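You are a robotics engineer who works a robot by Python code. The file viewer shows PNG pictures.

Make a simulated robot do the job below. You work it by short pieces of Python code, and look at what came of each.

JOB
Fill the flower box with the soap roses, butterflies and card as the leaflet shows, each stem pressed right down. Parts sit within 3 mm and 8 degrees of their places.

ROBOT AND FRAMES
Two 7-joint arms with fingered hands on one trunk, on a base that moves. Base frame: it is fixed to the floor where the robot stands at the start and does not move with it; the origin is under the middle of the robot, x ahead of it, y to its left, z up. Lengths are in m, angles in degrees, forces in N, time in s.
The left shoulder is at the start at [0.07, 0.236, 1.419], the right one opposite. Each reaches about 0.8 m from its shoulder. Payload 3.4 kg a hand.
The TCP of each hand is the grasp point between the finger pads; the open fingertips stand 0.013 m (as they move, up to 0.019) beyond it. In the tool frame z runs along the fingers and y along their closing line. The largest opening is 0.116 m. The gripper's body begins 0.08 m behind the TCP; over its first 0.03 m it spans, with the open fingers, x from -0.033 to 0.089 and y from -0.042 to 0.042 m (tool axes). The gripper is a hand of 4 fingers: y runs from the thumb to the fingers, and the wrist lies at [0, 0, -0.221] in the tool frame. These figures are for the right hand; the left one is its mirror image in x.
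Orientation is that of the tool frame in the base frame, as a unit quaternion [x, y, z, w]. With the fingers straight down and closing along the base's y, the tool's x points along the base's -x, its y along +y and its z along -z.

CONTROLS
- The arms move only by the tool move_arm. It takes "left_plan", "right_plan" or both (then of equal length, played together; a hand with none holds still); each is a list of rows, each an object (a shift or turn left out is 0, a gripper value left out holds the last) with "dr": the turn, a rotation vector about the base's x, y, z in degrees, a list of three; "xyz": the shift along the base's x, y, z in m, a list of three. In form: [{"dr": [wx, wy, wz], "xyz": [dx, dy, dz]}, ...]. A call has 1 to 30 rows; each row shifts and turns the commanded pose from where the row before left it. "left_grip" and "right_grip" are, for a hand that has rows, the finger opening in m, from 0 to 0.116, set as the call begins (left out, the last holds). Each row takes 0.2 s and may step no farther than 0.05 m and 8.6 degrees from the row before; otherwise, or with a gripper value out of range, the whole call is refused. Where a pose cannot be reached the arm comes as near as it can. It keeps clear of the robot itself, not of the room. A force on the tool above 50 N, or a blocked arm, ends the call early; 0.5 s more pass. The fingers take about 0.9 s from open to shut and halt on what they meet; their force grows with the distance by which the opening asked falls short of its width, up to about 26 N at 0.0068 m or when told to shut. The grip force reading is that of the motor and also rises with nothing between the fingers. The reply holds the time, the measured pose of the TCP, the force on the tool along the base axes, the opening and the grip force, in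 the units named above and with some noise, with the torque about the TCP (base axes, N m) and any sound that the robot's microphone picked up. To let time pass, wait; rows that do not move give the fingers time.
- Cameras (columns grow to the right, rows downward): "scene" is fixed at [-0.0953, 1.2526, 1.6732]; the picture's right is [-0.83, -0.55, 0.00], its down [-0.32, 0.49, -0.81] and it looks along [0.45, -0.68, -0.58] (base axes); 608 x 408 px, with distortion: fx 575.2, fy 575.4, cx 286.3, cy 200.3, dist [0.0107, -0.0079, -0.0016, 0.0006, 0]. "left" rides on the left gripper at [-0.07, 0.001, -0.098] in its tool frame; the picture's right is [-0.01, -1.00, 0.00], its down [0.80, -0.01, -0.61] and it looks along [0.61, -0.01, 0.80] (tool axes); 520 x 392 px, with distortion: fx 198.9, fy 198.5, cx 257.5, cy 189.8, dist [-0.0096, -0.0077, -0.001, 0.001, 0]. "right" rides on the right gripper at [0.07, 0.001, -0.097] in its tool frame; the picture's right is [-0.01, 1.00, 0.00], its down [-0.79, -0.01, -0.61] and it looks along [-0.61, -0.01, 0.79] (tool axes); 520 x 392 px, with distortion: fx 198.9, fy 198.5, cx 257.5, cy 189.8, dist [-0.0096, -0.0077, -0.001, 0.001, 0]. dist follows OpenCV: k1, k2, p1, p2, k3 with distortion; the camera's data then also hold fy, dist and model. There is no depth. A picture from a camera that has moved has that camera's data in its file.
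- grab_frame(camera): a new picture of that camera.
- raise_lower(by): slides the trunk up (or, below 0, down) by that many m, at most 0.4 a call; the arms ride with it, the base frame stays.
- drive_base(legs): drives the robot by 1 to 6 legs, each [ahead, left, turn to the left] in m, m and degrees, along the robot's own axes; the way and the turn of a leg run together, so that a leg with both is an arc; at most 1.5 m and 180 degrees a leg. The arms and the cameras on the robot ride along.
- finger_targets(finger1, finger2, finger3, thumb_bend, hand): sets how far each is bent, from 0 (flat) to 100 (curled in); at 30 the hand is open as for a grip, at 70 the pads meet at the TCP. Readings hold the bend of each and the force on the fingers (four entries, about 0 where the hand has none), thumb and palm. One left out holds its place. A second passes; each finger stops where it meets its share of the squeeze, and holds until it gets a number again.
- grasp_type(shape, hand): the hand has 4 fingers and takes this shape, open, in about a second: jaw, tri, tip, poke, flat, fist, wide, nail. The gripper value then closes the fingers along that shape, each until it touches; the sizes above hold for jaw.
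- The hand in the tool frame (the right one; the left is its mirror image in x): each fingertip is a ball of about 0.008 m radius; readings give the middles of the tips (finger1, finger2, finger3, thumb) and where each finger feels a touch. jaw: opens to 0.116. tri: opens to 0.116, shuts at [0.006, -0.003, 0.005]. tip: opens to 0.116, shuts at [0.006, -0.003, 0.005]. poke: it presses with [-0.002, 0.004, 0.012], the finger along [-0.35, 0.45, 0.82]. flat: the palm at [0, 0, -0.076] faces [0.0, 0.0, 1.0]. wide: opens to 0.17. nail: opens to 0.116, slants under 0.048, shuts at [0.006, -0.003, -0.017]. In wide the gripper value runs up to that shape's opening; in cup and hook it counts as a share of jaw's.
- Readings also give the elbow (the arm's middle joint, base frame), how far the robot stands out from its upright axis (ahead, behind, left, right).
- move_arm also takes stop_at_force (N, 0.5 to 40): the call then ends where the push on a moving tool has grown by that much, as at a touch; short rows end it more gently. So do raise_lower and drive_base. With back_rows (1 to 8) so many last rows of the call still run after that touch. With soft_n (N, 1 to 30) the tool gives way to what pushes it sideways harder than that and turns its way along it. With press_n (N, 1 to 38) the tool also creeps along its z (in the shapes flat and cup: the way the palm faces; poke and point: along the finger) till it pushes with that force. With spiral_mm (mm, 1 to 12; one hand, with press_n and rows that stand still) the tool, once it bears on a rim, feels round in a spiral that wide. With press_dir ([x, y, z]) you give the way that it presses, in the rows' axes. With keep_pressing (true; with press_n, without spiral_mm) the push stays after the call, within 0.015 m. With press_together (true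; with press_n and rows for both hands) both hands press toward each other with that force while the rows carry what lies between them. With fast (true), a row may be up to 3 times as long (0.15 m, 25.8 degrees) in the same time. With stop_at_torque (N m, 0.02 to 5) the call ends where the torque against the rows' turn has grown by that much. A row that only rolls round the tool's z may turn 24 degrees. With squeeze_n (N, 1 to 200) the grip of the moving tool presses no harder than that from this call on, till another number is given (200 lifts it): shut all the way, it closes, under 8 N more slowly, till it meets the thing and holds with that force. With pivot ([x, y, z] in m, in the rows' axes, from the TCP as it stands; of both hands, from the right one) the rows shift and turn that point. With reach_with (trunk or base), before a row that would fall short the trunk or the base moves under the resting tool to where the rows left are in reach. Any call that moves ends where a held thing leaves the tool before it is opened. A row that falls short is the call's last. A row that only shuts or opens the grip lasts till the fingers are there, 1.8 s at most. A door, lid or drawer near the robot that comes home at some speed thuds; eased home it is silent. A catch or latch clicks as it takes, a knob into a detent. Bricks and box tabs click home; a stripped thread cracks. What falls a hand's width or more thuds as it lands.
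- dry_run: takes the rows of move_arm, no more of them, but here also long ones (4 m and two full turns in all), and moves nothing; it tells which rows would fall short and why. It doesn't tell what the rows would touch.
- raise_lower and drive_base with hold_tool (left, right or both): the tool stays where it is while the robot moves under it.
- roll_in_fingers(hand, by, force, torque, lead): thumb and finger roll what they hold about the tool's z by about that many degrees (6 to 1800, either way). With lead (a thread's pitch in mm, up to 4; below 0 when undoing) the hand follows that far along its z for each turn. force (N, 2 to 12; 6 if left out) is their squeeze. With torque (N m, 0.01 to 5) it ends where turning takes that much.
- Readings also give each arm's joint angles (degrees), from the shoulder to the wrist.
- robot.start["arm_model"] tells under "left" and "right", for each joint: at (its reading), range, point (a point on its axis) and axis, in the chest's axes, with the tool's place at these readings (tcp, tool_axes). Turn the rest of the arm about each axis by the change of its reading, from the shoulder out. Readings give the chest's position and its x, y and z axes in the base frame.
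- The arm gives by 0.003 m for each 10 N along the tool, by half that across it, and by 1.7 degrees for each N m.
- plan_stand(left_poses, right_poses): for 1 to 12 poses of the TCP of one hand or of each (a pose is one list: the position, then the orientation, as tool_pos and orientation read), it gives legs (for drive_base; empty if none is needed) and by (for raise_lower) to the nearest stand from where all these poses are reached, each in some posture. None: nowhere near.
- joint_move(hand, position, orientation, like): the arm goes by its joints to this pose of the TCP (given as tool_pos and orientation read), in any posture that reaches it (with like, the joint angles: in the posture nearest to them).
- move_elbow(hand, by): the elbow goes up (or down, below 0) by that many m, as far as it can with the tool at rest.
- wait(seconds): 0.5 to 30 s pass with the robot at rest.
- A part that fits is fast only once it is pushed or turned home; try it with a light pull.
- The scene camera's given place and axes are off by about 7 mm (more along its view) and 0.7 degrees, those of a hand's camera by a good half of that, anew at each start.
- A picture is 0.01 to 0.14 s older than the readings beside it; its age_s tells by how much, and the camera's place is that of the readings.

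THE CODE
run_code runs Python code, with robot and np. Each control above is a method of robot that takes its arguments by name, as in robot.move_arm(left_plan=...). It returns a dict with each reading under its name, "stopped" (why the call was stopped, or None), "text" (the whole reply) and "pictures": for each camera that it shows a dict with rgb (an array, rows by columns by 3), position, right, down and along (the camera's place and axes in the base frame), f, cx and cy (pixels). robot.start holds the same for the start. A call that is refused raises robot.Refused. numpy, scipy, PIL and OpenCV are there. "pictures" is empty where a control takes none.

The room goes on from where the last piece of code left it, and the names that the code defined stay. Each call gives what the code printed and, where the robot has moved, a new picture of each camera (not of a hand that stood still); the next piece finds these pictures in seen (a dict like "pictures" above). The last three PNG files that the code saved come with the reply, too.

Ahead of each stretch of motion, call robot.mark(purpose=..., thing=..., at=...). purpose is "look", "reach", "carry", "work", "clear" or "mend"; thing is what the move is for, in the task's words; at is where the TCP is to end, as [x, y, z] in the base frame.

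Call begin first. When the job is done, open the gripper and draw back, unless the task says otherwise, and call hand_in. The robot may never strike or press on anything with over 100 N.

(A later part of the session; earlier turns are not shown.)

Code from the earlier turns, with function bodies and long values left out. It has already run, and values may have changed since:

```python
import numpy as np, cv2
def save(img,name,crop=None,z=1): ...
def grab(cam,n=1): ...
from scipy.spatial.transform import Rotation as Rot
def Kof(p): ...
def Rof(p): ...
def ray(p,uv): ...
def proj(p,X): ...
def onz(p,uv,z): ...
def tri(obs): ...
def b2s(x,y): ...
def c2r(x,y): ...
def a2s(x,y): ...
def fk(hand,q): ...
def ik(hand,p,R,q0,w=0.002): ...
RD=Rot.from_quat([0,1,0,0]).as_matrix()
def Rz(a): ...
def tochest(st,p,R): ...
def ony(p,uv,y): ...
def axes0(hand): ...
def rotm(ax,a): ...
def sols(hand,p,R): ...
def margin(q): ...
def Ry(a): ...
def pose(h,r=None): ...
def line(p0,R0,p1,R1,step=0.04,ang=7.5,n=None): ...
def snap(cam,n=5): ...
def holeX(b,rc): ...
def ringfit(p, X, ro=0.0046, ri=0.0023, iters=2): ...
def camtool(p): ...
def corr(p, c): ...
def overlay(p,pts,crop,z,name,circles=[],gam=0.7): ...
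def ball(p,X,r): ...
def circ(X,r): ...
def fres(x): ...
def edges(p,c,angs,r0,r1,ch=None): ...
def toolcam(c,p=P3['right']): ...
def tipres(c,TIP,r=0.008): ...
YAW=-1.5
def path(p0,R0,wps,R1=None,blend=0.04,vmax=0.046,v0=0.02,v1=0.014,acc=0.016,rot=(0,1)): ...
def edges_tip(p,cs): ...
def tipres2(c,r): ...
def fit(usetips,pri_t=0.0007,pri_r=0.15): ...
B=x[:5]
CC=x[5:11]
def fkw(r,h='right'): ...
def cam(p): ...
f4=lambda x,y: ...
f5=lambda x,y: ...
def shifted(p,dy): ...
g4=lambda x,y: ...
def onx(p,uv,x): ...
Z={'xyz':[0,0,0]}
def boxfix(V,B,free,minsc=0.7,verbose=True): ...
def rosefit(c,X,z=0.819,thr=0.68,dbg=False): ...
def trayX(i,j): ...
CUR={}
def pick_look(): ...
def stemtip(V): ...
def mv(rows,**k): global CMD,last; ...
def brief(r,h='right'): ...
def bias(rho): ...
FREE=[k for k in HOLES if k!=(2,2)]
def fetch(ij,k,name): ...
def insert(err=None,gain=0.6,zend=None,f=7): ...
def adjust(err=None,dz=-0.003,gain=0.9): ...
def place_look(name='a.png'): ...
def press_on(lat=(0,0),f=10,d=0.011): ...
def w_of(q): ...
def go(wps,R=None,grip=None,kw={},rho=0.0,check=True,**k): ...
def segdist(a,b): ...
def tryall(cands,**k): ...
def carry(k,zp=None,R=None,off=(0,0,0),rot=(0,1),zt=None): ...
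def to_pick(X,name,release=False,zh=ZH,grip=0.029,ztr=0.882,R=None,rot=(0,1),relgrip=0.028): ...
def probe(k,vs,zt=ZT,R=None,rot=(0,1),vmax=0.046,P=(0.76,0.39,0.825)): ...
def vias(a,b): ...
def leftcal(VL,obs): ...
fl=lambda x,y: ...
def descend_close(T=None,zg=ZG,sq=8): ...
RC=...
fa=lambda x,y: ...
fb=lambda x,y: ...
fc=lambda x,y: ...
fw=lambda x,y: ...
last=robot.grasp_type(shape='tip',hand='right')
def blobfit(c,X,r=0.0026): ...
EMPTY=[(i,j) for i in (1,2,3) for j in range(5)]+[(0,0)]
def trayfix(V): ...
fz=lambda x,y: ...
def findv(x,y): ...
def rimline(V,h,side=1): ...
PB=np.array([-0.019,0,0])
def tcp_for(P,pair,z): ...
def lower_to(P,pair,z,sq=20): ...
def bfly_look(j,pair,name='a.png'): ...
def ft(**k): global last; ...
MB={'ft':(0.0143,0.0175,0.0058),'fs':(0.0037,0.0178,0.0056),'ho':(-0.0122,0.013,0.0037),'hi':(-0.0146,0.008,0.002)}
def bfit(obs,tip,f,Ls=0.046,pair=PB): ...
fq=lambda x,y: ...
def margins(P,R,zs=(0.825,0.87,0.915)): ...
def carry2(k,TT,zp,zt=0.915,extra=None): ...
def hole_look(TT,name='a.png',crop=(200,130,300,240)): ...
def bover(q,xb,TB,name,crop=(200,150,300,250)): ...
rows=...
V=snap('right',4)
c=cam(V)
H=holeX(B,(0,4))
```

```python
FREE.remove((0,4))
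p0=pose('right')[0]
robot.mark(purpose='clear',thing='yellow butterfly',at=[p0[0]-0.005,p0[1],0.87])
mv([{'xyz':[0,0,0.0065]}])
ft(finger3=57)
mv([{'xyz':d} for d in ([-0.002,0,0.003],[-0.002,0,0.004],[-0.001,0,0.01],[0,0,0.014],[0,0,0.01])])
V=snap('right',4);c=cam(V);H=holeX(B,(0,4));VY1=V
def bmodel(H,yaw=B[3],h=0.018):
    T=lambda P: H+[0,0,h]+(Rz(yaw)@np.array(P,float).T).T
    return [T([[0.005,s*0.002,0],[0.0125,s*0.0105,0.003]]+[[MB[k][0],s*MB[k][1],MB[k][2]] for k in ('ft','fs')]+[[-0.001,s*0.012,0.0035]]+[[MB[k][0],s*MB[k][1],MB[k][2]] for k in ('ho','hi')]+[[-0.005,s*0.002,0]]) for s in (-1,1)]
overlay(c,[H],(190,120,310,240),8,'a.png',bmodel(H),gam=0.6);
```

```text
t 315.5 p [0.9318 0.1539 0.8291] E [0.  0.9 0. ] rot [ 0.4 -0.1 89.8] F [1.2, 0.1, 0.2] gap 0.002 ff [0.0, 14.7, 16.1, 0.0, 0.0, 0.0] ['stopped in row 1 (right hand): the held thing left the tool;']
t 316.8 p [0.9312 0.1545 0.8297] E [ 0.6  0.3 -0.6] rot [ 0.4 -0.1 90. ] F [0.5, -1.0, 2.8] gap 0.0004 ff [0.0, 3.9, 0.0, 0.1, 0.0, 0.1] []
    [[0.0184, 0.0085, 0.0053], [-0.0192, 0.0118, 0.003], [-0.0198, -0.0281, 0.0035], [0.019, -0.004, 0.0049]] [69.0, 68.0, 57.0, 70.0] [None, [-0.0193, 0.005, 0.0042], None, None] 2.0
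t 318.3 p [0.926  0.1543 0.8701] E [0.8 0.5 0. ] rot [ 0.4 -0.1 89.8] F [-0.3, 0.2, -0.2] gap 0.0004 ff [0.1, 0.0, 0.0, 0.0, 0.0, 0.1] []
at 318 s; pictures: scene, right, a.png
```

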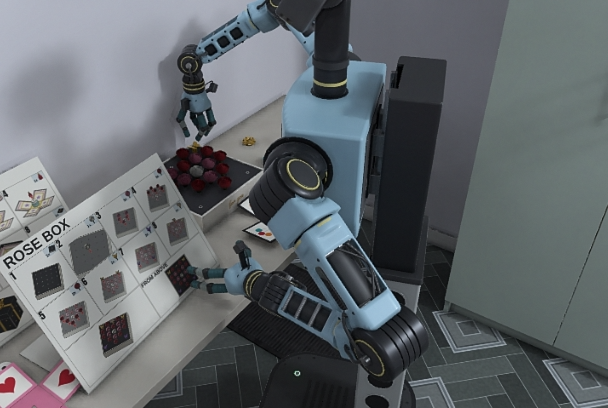

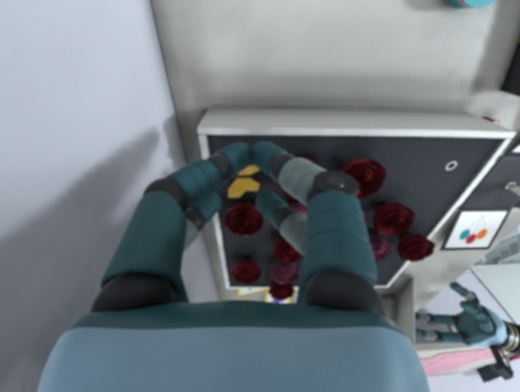

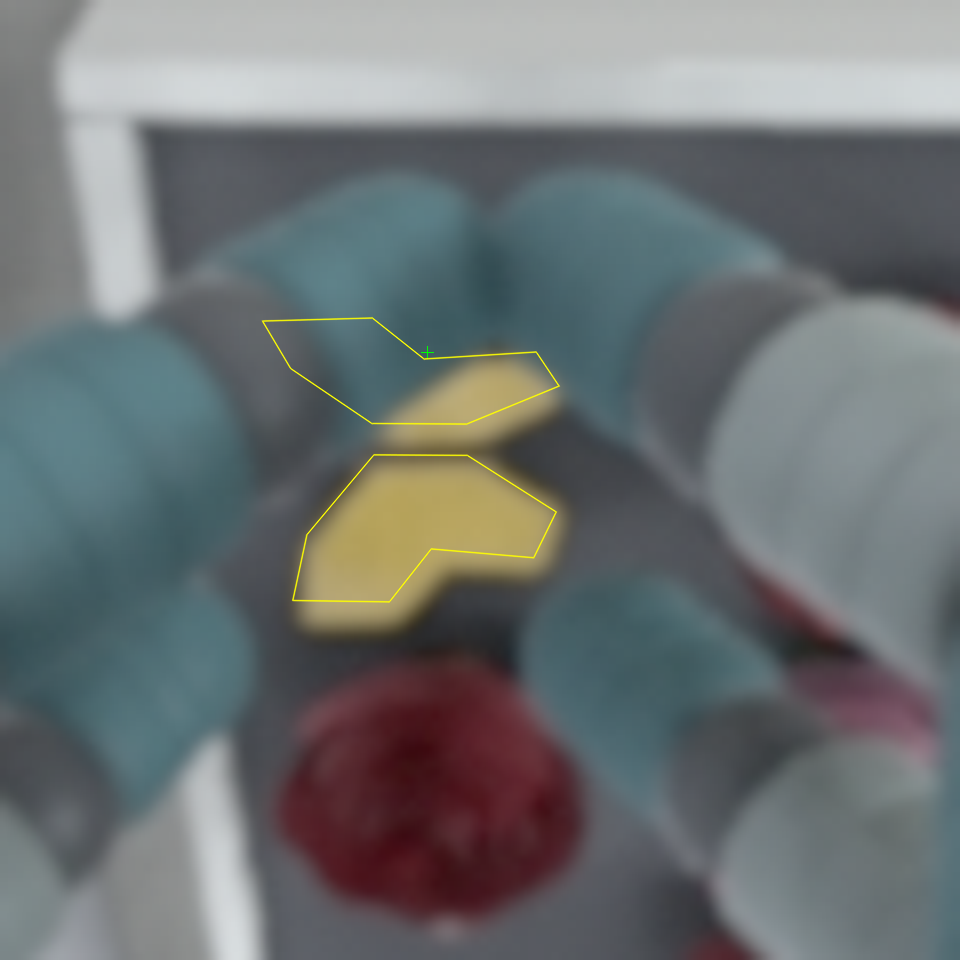

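```python
def Rx(a): return Rot.from_euler('x',a,degrees=True).as_matrix()
RA=Rz(YAW)@Rx(4)@Rz(90)@RD;RBt=Rz(YAW)@Rx(-4)@Rz(90)@RD
PA=np.array([0.019,0.0003,0.003]);PB=np.array([-0.019,0.0003,0.003])
def tcp_for(P,pair,z):
    return np.array([P[0],P[1],z])-RC@pair
def bfly_look(j,pair,name='a.png',crop=(180,100,320,240)):
    V=snap('right',4);d=trayfix(V);c=cam(V);P=trayX(0,j)+[d[0],d[1]-0.0004,0];zs=0.794+d[2]
    pp=c['tcp']+c['Rt']@pair;print('pair - post',np.round((pp-P)[:2]*1000,1),'height over tray',round(pp[2]-zs,4))
    overlay(c,[],crop,7,name,bmodel(P+[0,0,zs],YAW,0.0206),gam=0.6)
    CUR.update(P=P,pair=pair,zs=zs,Vg=V);return P
RC=RA
T=tcp_for(trayX(0,2)+[-0.0002,-0.001,0],PA,0.833)
CMD=pose('right')[0]+np.array([0.0008,0.0005,0]);EBAR=np.array([0,0.0015,-0.0005])
to_pick(T,'yellow butterfly',R=RC,zh=T[2],ztr=0.89,grip=0.033)
P=bfly_look(2,PA);print(last['right_fingertips'])
```

```text
t 321.8 p [ 0.6807 -0.1579  0.8361] E [0.2 0.4 0.7] rot [ 3.2 -2.9 88.8] F [-1.0, -0.7, 0.1] gap 0.0319 ff [0.1, 0.0, 0.1, 0.0, 0.1, 0.0] []
   q [ 29. 124. -83.  99. -51.  44. -22.]
tray holes 9 off [ 0.1 -0.8 -1.3] rms px 0.13
pair - post [-0.4  1.3] height over tray 0.0391
[[0.0195, 0.024, 0.0047], [-0.0184, 0.0254, 0.0047], [-0.0189, -0.0248, 0.0044], [0.0191, -0.0248, 0.0053]]
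at 322 s; pictures: scene, right, a.png
```

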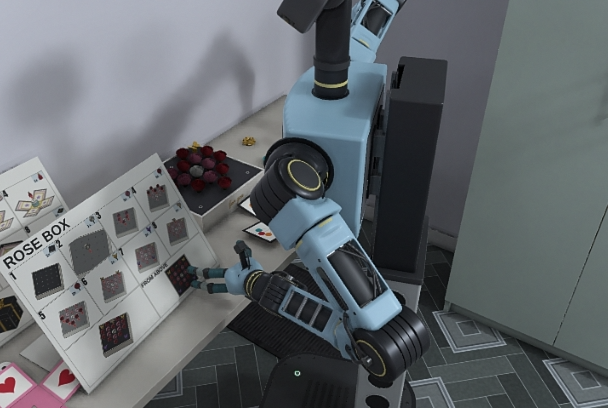

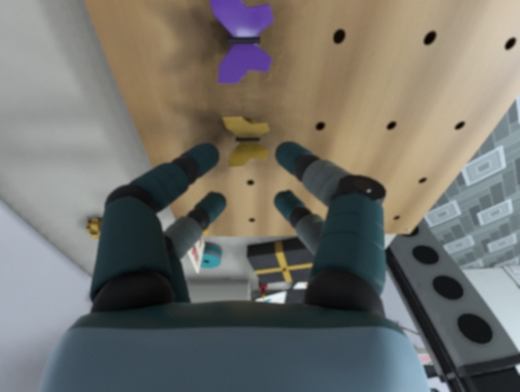

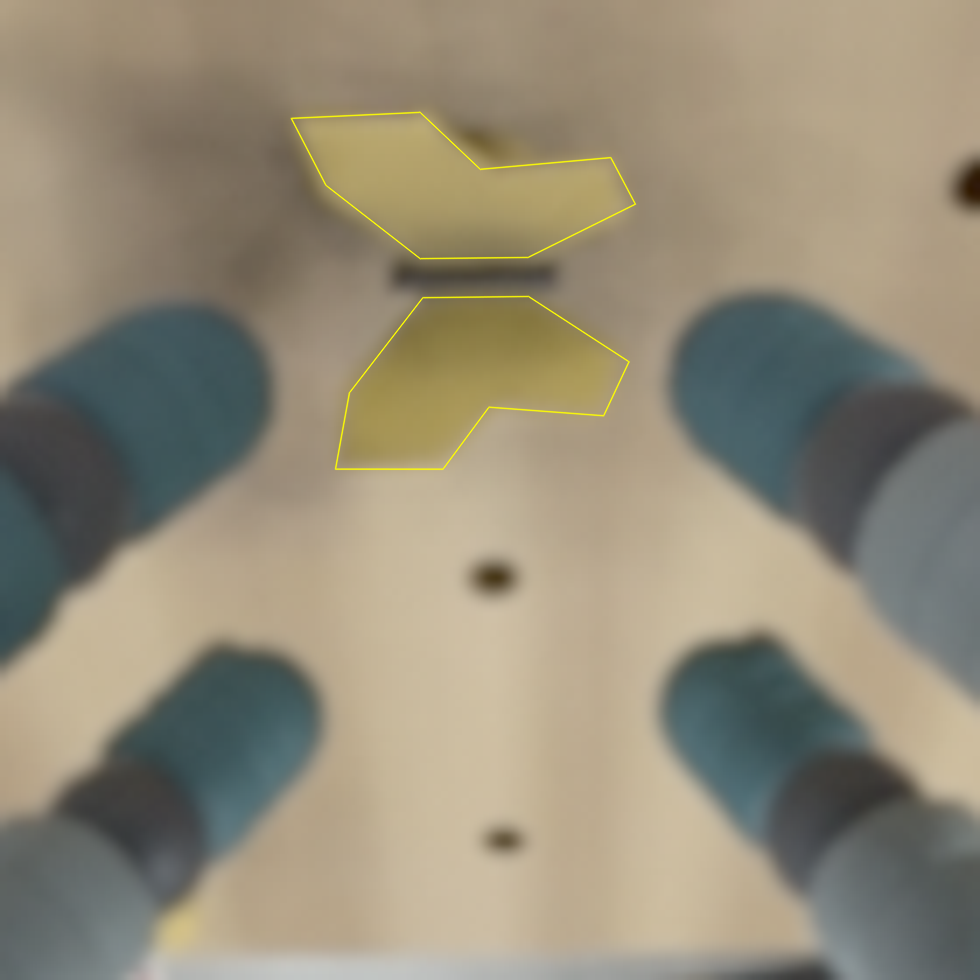

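```python
HC=0.0162
lower_to(P,PA,CUR['zs']+HC,sq=10)
P=bfly_look(2,PA)
```

```text
t 323.4 p [ 0.6828 -0.1586  0.8143] E [-1.4  0.1 -0.7] rot [ 3.3 -2.9 88.7] F [0.1, 0.6, -0.8] gap 0.0319 ff [0.0, 0.0, 0.1, 0.1, 0.0, 0.0] []
tray holes 9 off [-0.  -1.2 -0.2] rms px 0.12
pair - post [1.8 1. ] height over tray 0.0162
at 323 s; pictures: scene, right, a.png
```

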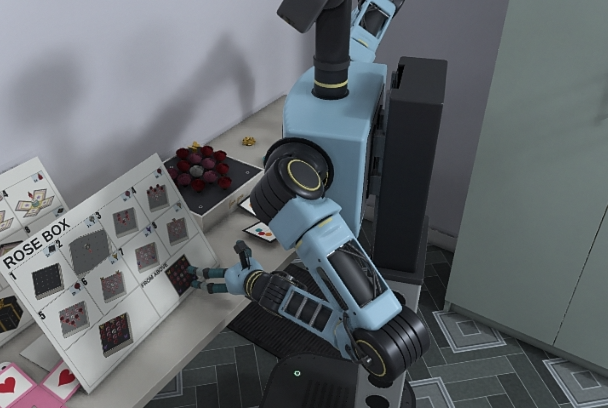

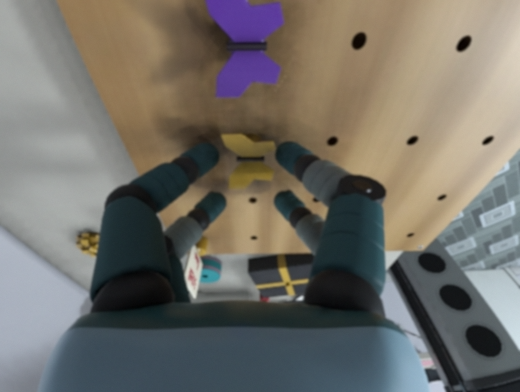

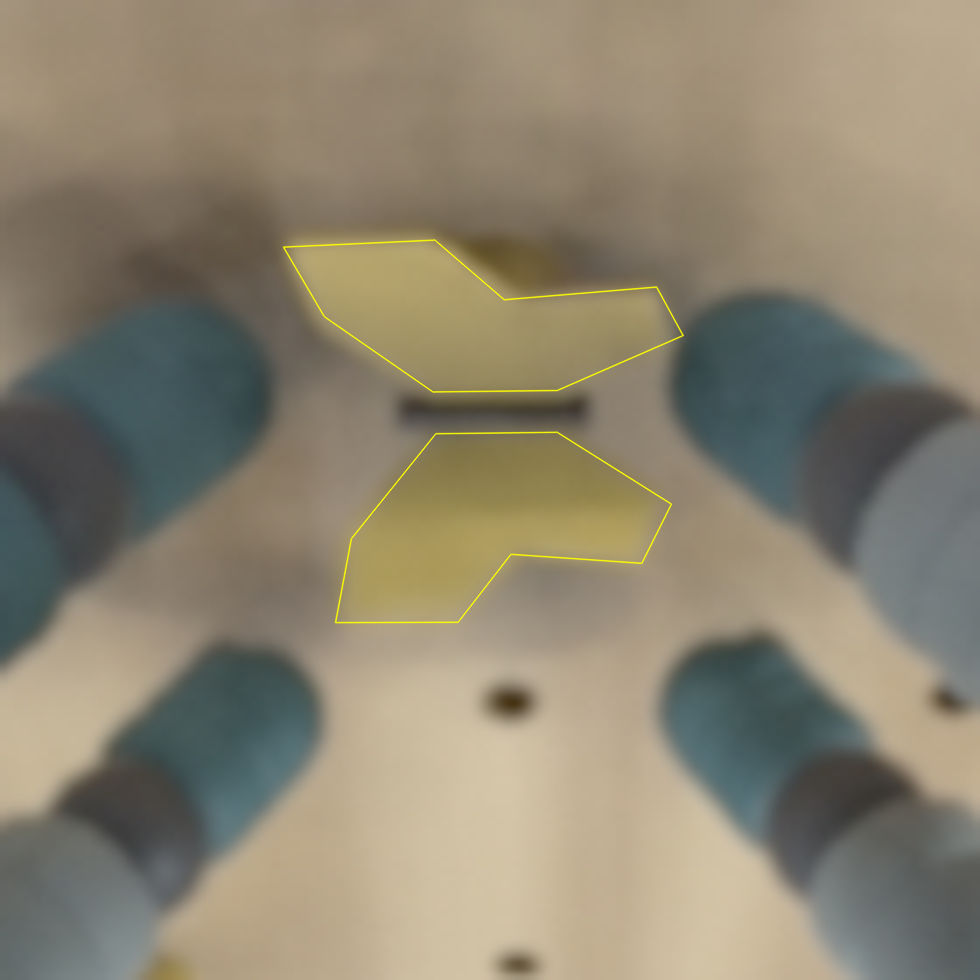

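```python
mv([Z],right_grip=0.0,squeeze_n=10);print(last['right_fingertips'],last.get('right_touch'))
CUR['grasp']=pose('right')[0]
P=bfly_look(2,PA,'b.png')
ff=last['right_finger forces']
if ff[0]>3 and ff[4]>3:
    EMPTY.append((0,2));p0=pose('right')[0]
    robot.mark(purpose='carry',thing='yellow butterfly',at=tcp_for(holeX(B,(0,0)),PA,0.828).tolist())
    go([p0+[0,0,0.055]],R=RC,rho=1.0,v0=0.008,acc=0.008,v1=0.014)
    VB4=snap('right',6);q=toolcam(CC);q['avg']=VB4['avg']
    overlay(q,[],(200,100,300,200),10,'a.png',gam=0.6);print(last['right_fingertips'])
```

```text
t 324.8 p [ 0.6821 -0.1584  0.8115] E [-0.7 -0.1  2.1] rot [ 3.2 -2.8 88.7] F [0.6, 0.6, -0.2] gap 0.0087 ff [0.7, 0.1, 0.1, 0.0, 0.4, 0.0] []
[[0.0182, 0.0139, 0.0052], [-0.0188, 0.0052, 0.0043], [-0.0192, -0.0082, 0.0051], [0.019, -0.0151, 0.0044]] [[0.0196, 0.0069, 0.0046], None, None, [0.0201, -0.0079, 0.0038]]
tray holes 8 off [-0.4 -0.8 -2.2] rms px 0.16
pair - post [1.5 0.8] height over tray 0.0154
at 325 s; pictures: scene, right, b.png
```

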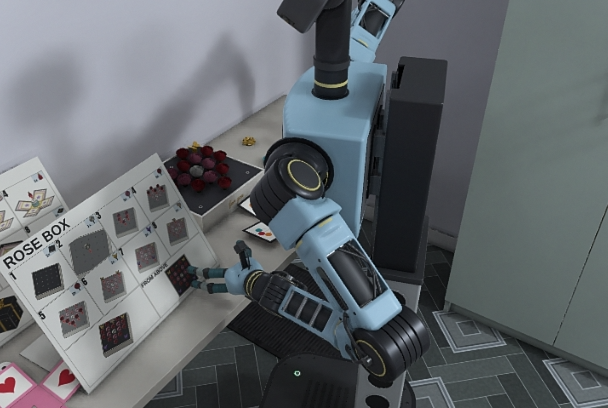

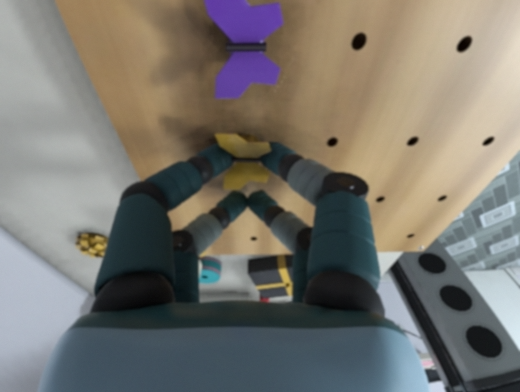

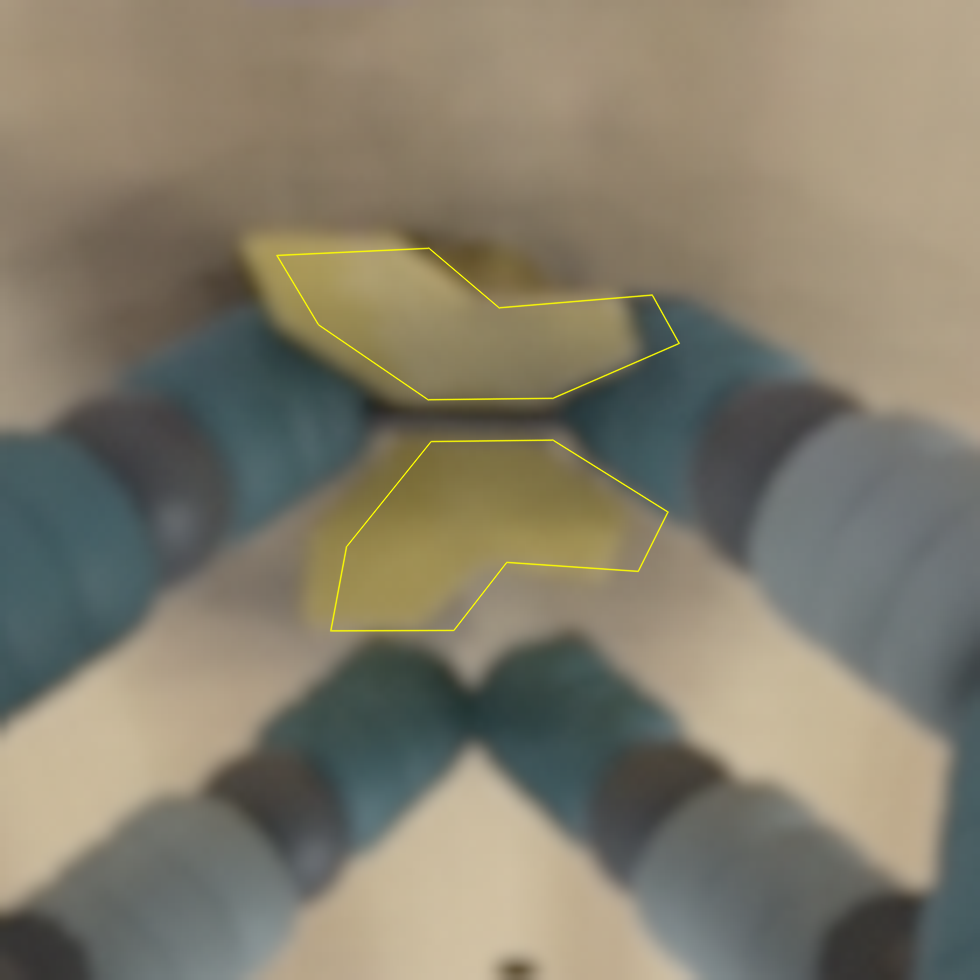

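```python
mv([{'xyz':[-0.0024,-0.0005,0]},Z],right_grip=0.0,squeeze_n=10);print(last['right_fingertips'],last.get('right_touch'))
CUR['grasp']=pose('right')[0]
P=bfly_look(2,PA,'b.png')
ff=last['right_finger forces']
if ff[0]>3 and ff[4]>3:
    EMPTY.append((0,2));p0=pose('right')[0]
    robot.mark(purpose='carry',thing='yellow butterfly',at=tcp_for(holeX(B,(0,0)),PA,0.828).tolist())
    go([p0+[0,0,0.055]],R=RC,rho=1.0,v0=0.008,acc=0.008,v1=0.014)
    VB4=snap('right',6);q=toolcam(CC);q['avg']=VB4['avg']
    overlay(q,[],(200,100,300,200),10,'a.png',gam=0.6);print(last['right_fingertips'])
```

```text
t 325.8 p [ 0.6799 -0.1594  0.8125] E [-0.9  0.4  1.1] rot [ 3.  -2.8 88.7] F [-0.3, -0.6, 0.0] gap 0.0086 ff [4.7, 0.0, 0.1, 0.1, 4.7, 0.0] []
[[0.0188, 0.013, 0.0044], [-0.0189, 0.0038, 0.0045], [-0.0193, -0.0075, 0.0041], [0.0192, -0.0139, 0.0034]] [[0.0202, 0.0073, 0.005], None, None, [0.0193, -0.0076, 0.0037]]
tray holes 9 off [-1.  -1.2 -1.8] rms px 0.15
pair - post [-0.1  0.2] height over tray 0.016
t 327.2 p [ 0.6787 -0.1591  0.8694] E [ 0.3  0.1 -0.8] rot [ 3.  -3.6 88.3] F [0.3, -0.3, -0.6] gap 0.0086 ff [8.5, 0.0, 0.1, 0.0, 8.5, 0.0] []
[[0.0189, 0.012, 0.0044], [-0.018, 0.0037, 0.0038], [-0.0191, -0.0073, 0.004], [0.0192, -0.0139, 0.0034]]
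at 327 s; pictures: scene, right, b.png, a.png
```

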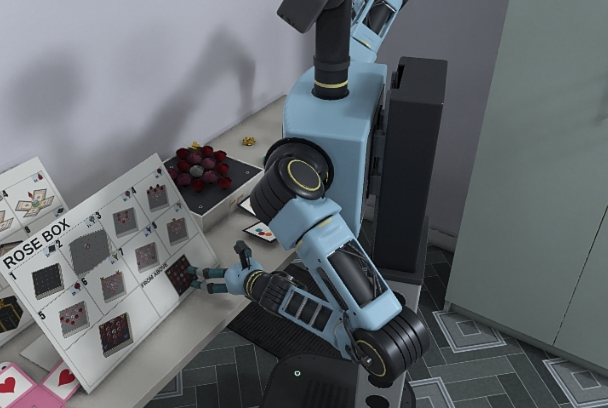

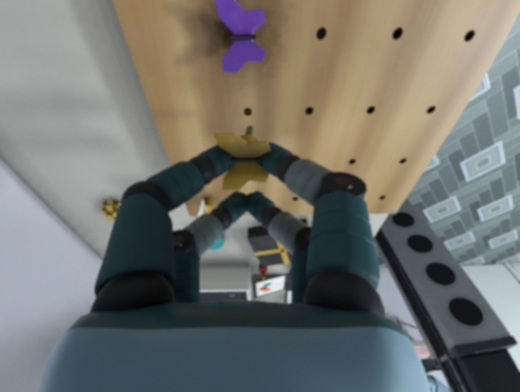

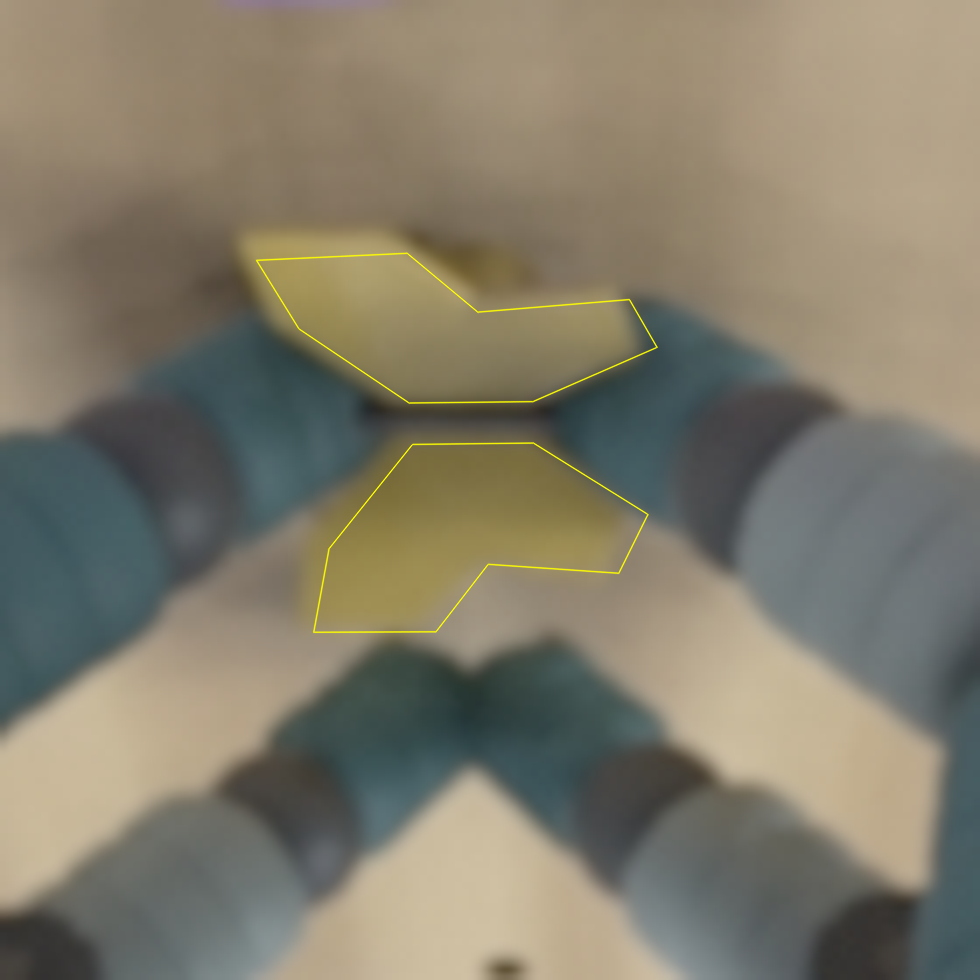

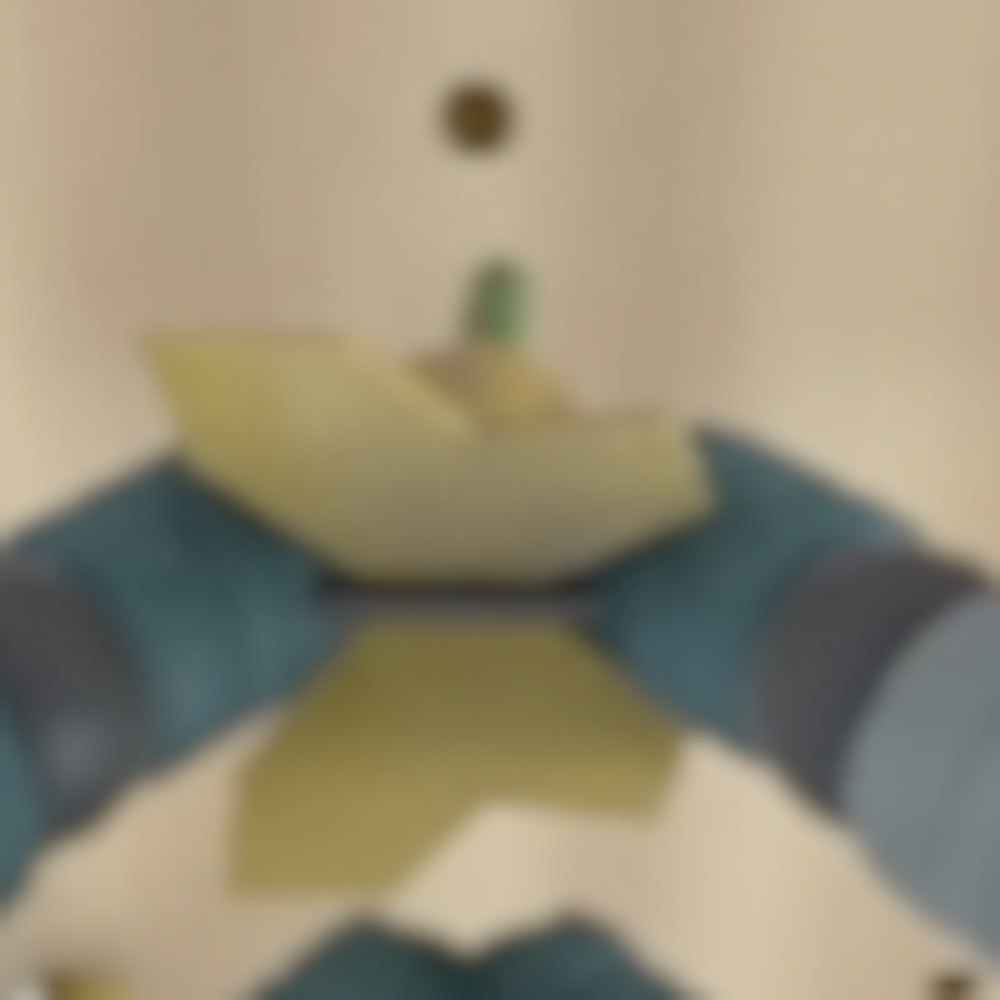

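```python
import inspect
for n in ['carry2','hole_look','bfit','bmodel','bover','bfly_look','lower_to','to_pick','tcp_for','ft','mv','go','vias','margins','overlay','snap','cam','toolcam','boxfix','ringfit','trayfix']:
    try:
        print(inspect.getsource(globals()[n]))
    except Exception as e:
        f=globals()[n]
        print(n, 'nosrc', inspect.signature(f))
print(pose('right'), CMD, EBAR, CUR, FREE, EMPTY, B)
```

```text
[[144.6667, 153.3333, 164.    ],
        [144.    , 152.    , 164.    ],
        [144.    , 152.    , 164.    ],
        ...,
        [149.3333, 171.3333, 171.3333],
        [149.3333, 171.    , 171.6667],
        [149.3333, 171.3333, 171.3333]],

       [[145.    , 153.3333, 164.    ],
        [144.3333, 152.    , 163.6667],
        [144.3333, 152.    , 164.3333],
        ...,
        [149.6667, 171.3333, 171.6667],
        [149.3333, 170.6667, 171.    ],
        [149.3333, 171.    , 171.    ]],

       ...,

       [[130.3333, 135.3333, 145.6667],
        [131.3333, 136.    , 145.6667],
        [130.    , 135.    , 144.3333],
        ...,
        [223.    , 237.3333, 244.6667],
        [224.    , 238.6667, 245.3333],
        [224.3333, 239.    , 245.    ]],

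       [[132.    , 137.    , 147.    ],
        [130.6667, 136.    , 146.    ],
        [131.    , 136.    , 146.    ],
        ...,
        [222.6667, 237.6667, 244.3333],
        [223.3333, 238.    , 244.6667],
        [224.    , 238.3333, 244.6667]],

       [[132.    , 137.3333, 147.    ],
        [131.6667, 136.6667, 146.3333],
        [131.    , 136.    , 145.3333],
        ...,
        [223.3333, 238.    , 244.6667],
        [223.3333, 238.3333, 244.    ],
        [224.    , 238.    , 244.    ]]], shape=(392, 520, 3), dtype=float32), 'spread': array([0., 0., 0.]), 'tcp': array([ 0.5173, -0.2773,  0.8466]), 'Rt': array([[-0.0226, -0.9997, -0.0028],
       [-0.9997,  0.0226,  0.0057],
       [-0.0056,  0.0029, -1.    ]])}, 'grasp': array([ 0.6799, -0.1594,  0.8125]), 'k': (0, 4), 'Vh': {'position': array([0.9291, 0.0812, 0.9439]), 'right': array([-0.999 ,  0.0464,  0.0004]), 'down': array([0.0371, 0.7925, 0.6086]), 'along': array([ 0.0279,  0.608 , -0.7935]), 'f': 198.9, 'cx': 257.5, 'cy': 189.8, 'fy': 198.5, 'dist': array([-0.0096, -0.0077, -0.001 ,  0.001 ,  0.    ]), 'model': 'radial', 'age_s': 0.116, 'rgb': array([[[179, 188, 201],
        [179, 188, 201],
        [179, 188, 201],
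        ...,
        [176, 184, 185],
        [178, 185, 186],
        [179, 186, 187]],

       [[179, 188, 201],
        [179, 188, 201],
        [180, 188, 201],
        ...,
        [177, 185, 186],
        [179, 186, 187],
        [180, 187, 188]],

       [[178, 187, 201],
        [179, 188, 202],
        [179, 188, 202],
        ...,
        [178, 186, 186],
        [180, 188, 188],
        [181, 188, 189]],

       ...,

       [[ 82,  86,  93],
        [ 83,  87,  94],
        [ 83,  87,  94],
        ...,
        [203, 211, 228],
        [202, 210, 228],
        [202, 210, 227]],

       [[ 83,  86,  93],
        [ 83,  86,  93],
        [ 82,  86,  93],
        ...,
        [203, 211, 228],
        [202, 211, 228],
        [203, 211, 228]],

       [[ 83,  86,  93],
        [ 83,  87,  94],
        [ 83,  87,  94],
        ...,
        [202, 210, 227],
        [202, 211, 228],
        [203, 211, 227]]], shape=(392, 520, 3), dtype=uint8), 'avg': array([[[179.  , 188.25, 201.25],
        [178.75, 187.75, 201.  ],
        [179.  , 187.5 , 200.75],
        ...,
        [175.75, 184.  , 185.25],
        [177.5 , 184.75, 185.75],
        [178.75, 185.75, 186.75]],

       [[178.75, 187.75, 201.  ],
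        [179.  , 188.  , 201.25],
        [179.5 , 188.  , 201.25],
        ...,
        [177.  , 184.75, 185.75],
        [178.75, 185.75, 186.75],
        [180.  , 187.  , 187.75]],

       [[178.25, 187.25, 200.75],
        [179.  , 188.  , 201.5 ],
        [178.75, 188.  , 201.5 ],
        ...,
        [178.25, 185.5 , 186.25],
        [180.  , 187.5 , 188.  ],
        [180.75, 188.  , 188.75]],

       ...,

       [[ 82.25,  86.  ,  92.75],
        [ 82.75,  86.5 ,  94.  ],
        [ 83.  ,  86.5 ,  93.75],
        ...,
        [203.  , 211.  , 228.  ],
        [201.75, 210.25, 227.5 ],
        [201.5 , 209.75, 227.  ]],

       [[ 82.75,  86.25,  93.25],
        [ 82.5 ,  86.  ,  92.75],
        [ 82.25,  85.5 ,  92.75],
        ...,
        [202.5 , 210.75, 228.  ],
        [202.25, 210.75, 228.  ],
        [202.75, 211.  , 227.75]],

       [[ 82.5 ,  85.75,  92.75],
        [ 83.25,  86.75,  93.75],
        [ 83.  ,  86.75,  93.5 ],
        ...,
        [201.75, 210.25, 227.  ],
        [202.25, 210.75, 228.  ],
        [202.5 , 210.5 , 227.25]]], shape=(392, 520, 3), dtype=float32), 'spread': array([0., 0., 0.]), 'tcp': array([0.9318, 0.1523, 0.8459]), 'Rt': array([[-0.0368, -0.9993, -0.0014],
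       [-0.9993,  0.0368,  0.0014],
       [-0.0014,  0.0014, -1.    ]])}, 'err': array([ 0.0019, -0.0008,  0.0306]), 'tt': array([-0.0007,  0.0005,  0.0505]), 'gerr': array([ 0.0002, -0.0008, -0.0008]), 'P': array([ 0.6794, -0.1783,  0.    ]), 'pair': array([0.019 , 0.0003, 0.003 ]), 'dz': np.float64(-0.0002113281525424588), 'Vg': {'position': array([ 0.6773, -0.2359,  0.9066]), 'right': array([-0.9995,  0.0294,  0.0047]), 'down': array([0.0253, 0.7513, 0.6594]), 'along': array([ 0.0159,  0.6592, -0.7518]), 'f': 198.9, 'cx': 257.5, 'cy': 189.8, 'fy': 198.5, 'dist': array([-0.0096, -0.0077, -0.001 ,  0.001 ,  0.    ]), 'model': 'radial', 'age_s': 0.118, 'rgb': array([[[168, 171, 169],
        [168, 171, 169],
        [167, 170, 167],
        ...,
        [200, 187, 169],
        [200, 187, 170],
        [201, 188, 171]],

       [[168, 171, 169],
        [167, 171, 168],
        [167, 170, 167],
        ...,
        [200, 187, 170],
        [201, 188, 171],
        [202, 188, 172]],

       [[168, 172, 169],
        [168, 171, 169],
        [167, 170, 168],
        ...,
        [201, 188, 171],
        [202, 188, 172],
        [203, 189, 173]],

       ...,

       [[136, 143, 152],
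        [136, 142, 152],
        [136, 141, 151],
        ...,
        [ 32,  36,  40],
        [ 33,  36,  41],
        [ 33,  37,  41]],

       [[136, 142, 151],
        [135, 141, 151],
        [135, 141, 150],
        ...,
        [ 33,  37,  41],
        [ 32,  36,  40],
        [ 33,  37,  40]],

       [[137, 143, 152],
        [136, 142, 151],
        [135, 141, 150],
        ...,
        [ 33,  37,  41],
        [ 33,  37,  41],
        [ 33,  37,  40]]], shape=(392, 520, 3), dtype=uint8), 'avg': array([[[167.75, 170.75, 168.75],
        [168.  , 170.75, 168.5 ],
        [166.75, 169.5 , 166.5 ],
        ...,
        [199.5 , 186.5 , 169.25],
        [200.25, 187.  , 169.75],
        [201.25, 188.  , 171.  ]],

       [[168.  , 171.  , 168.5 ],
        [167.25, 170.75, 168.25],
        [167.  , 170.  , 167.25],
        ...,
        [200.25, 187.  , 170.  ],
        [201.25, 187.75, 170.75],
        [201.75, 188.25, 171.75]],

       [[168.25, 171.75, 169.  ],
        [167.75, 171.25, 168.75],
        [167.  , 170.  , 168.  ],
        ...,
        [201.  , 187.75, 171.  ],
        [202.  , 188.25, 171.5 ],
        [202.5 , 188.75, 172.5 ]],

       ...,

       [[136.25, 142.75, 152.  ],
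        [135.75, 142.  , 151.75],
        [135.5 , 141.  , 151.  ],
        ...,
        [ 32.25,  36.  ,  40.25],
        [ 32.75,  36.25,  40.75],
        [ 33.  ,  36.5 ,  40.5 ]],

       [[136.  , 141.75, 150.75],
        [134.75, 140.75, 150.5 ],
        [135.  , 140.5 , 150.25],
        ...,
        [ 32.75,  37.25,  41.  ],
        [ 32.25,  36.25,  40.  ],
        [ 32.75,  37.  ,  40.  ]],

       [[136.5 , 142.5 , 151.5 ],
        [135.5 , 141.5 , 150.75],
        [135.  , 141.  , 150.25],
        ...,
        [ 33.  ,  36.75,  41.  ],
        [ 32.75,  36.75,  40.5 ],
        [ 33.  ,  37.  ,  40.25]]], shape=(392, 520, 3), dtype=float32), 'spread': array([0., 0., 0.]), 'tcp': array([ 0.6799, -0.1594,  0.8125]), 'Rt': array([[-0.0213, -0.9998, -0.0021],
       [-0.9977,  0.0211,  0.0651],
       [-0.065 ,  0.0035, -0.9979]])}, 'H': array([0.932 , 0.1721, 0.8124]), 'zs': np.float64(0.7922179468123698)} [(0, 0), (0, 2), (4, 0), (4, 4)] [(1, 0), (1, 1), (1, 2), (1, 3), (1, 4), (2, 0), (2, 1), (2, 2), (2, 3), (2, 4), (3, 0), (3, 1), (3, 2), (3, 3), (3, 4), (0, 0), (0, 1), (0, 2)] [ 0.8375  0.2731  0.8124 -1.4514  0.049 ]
at 327 s; pictures: none, as the robot has not moved
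```

```python
print(pose('right'), CMD, EBAR, list(CUR.keys()), FREE, B)
print(MB if not isinstance(MB,dict) else MB)
```

```text
(array([ 0.6787, -0.1591,  0.8694]), array([[-0.0295, -0.9995,  0.0067],
       [-0.9969,  0.0299,  0.0734],
       [-0.0736, -0.0046, -0.9973]])) [ 0.679  -0.159   0.8686] [ 0.      0.0015 -0.0005] ['name', 'X', 'fit', 'Vp', 'grasp', 'k', 'Vh', 'err', 'tt', 'gerr', 'P', 'pair', 'dz', 'Vg', 'H', 'zs'] [(0, 0), (0, 2), (4, 0), (4, 4)] [ 0.8375  0.2731  0.8124 -1.4514  0.049 ]
{'ft': (0.0143, 0.0175, 0.0058), 'fs': (0.0037, 0.0178, 0.0056), 'ho': (-0.0122, 0.013, 0.0037), 'hi': (-0.0146, 0.008, 0.002)}
at 327 s; pictures: none, as the robot has not moved
```

```python
f=lambda u,v:np.array([u/10+199.5,v/10+99.5])
obs={('ft',-1):(142,337),('fs',-1):(338,333),('ho',-1):(682,415),('hi',-1):(720,505),('ft',1):(228,895),('fs',1):(390,893),('ho',1):(657,820),('hi',1):(688,740)}
for Ls in (0.0465,0.049):
    xb,TB=bfit(obs,(503,255),f,Ls=Ls,pair=PA)
    print(xb)
xb,TB=bfit(obs,(503,255),f,Ls=0.048,pair=PA)
q=toolcam(CC);q['avg']=VB4['avg']
bover(q,xb,TB,'a.png',crop=(200,100,300,200))
print(RC, RC.T@np.array([0,0,-1]))
print(last['right_fingertips'],last['right_bend'])
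```

```text
body [19.9 -1.1 -2.3] rot xyz(butterfly axes) [-2.9  2.5 -1.3] +- [0.6 0.3 0.3] L 0.0477 tip [22.3  0.9 45.4] rms 1.38
[ 0.0199 -0.0011 -0.0023 -0.0506  0.0429 -0.0222  0.0477]
body [19.7 -1.2 -1.9] rot xyz(butterfly axes) [-2.3  2.3 -1.2] +- [0.5 0.3 0.3] L 0.0495 tip [21.6  0.9 47.5] rms 1.35
[ 0.0197 -0.0012 -0.0019 -0.04    0.0409 -0.0215  0.0495]
body [19.8 -1.2 -2.1] rot xyz(butterfly axes) [-2.5  2.4 -1.2] +- [0.5 0.3 0.3] L 0.0488 tip [21.9  0.9 46.6] rms 1.36
[[-0.0261 -0.9997  0.0018]
 [-0.9972  0.0262  0.0697]
 [-0.0698  0.     -0.9976]] [ 0.0698 -0.      0.9976]
[[0.0189, 0.012, 0.0044], [-0.018, 0.0037, 0.0038], [-0.0191, -0.0073, 0.004], [0.0192, -0.0139, 0.0034]] [68.0, 72.0, 70.0, 65.0]
at 327 s; pictures: a.png
```

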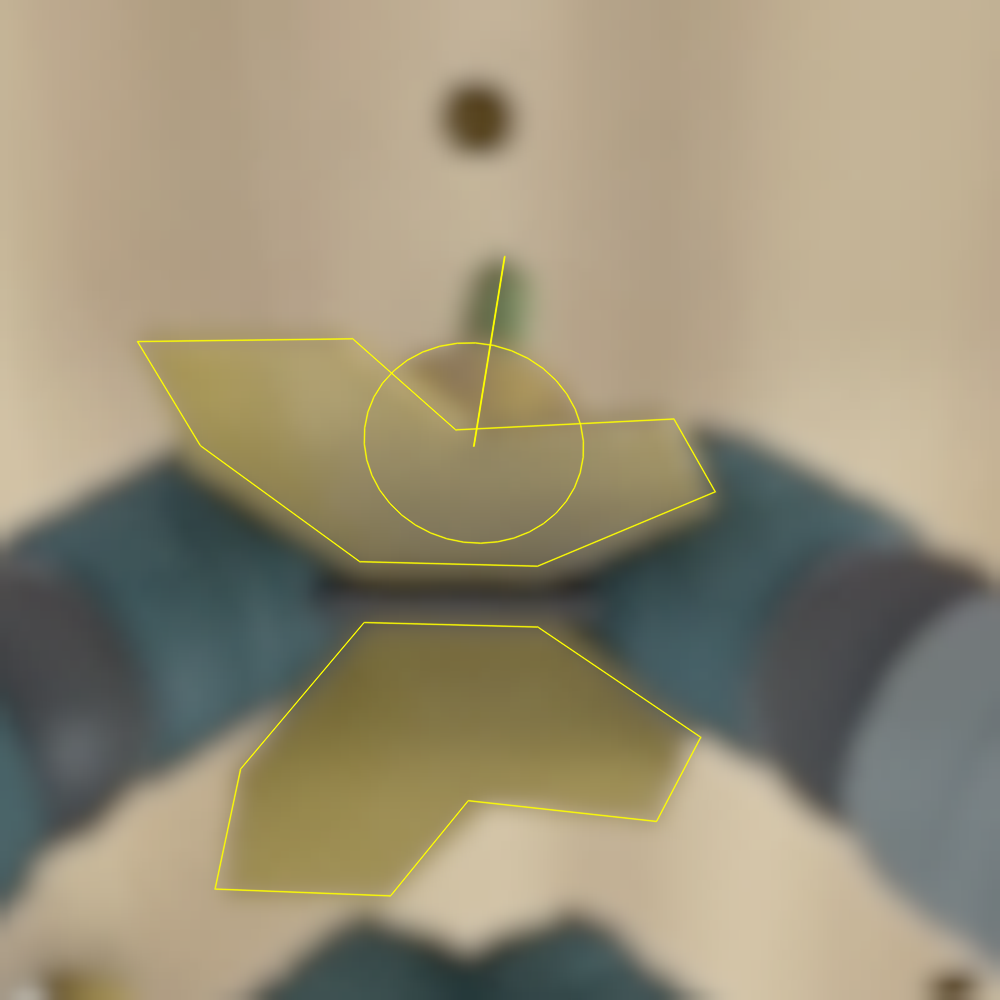

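```python
TT=np.array([0.0217,0.0009,0.0472])
carry2((0,0),TT,0.873)
hole_look(TT,'a.png',crop=(200,80,310,200))
S=snap('scene',2);save(S['rgb'],'b.png')
```

```text
t 332.8 p [0.9413 0.389  0.873 ] E [-2.  -0.6 -0.5] rot [ 3.3 -3.2 88.3] F [-0.2, 0.4, 0.4] gap 0.0086 ff [8.2, 0.0, 0.1, 0.0, 8.2, 0.0] []
   q [  70.   27.  -67.   64. -109.   91.   53.]
    every row is in reach
   (0, 0) [ 0.  -0.8] 0.83
   (4, 0) [-0.5 -1. ] 0.85
tip-hole [ 1.7  3.2 11.9]
at 333 s; pictures: scene, right, a.png, b.png
```

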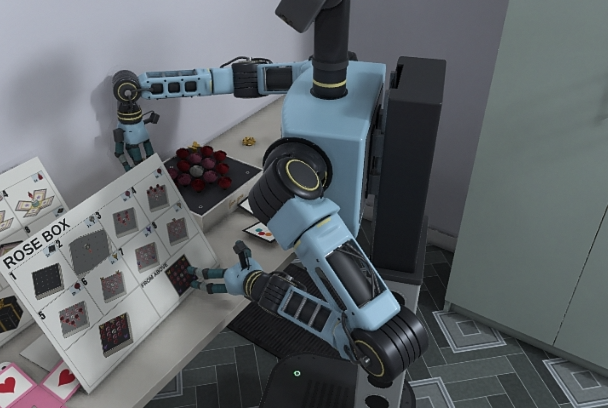

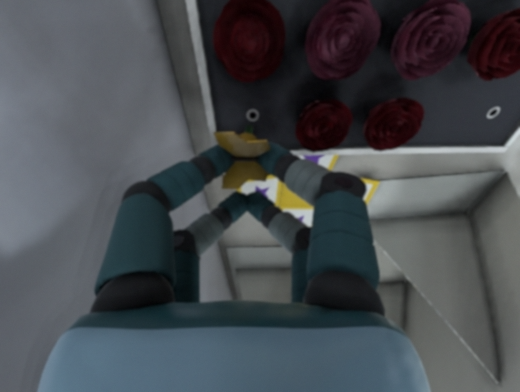

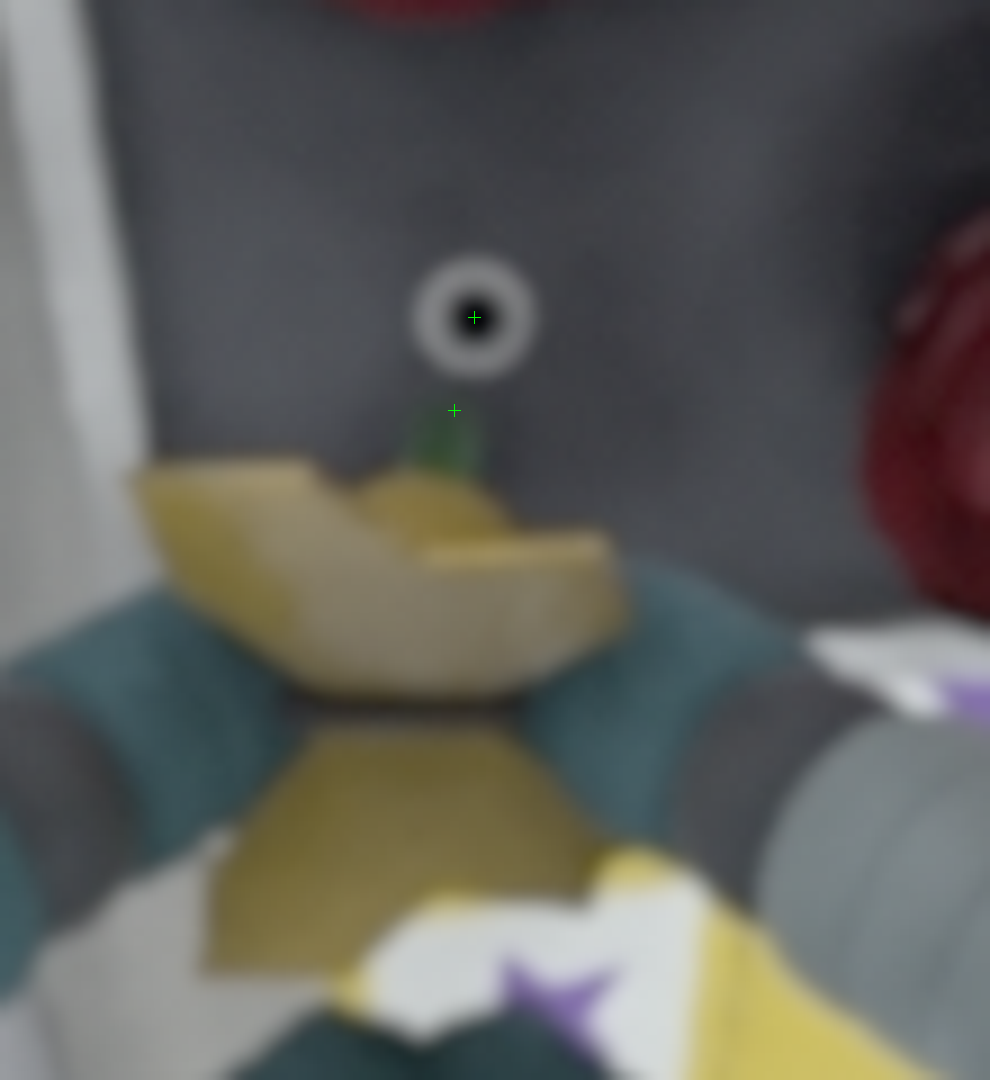

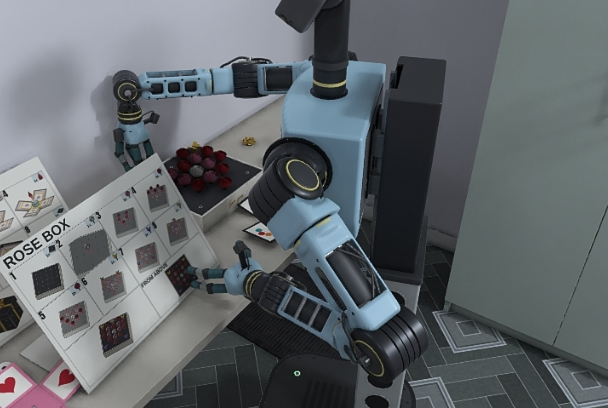

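```python
e=CUR['err'];b=bias(0.7)
print(b)
mv([{'xyz':[-e[0]*0.7,-e[1]*0.7,-0.004]},{'xyz':[-e[0]*0.3,-e[1]*0.3,-0.0045]}],stop_at_force=3)
hole_look(TT,'a.png',crop=(200,80,310,200))
```

```text
[ 0.0006  0.0006 -0.    ]
t 333.6 p [0.9398 0.3865 0.8624] E [-2.2 -1.3  1.6] rot [ 3.3 -3.2 88.3] F [-1.5, -0.4, -0.4] gap 0.0086 ff [8.1, 0.0, 0.0, 0.0, 8.2, 0.0] []
   (4, 0) [ 1.6 -0.5] 0.86
tip-hole [-1.4  0.4  1.3]
at 334 s; pictures: scene, right, a.png
```

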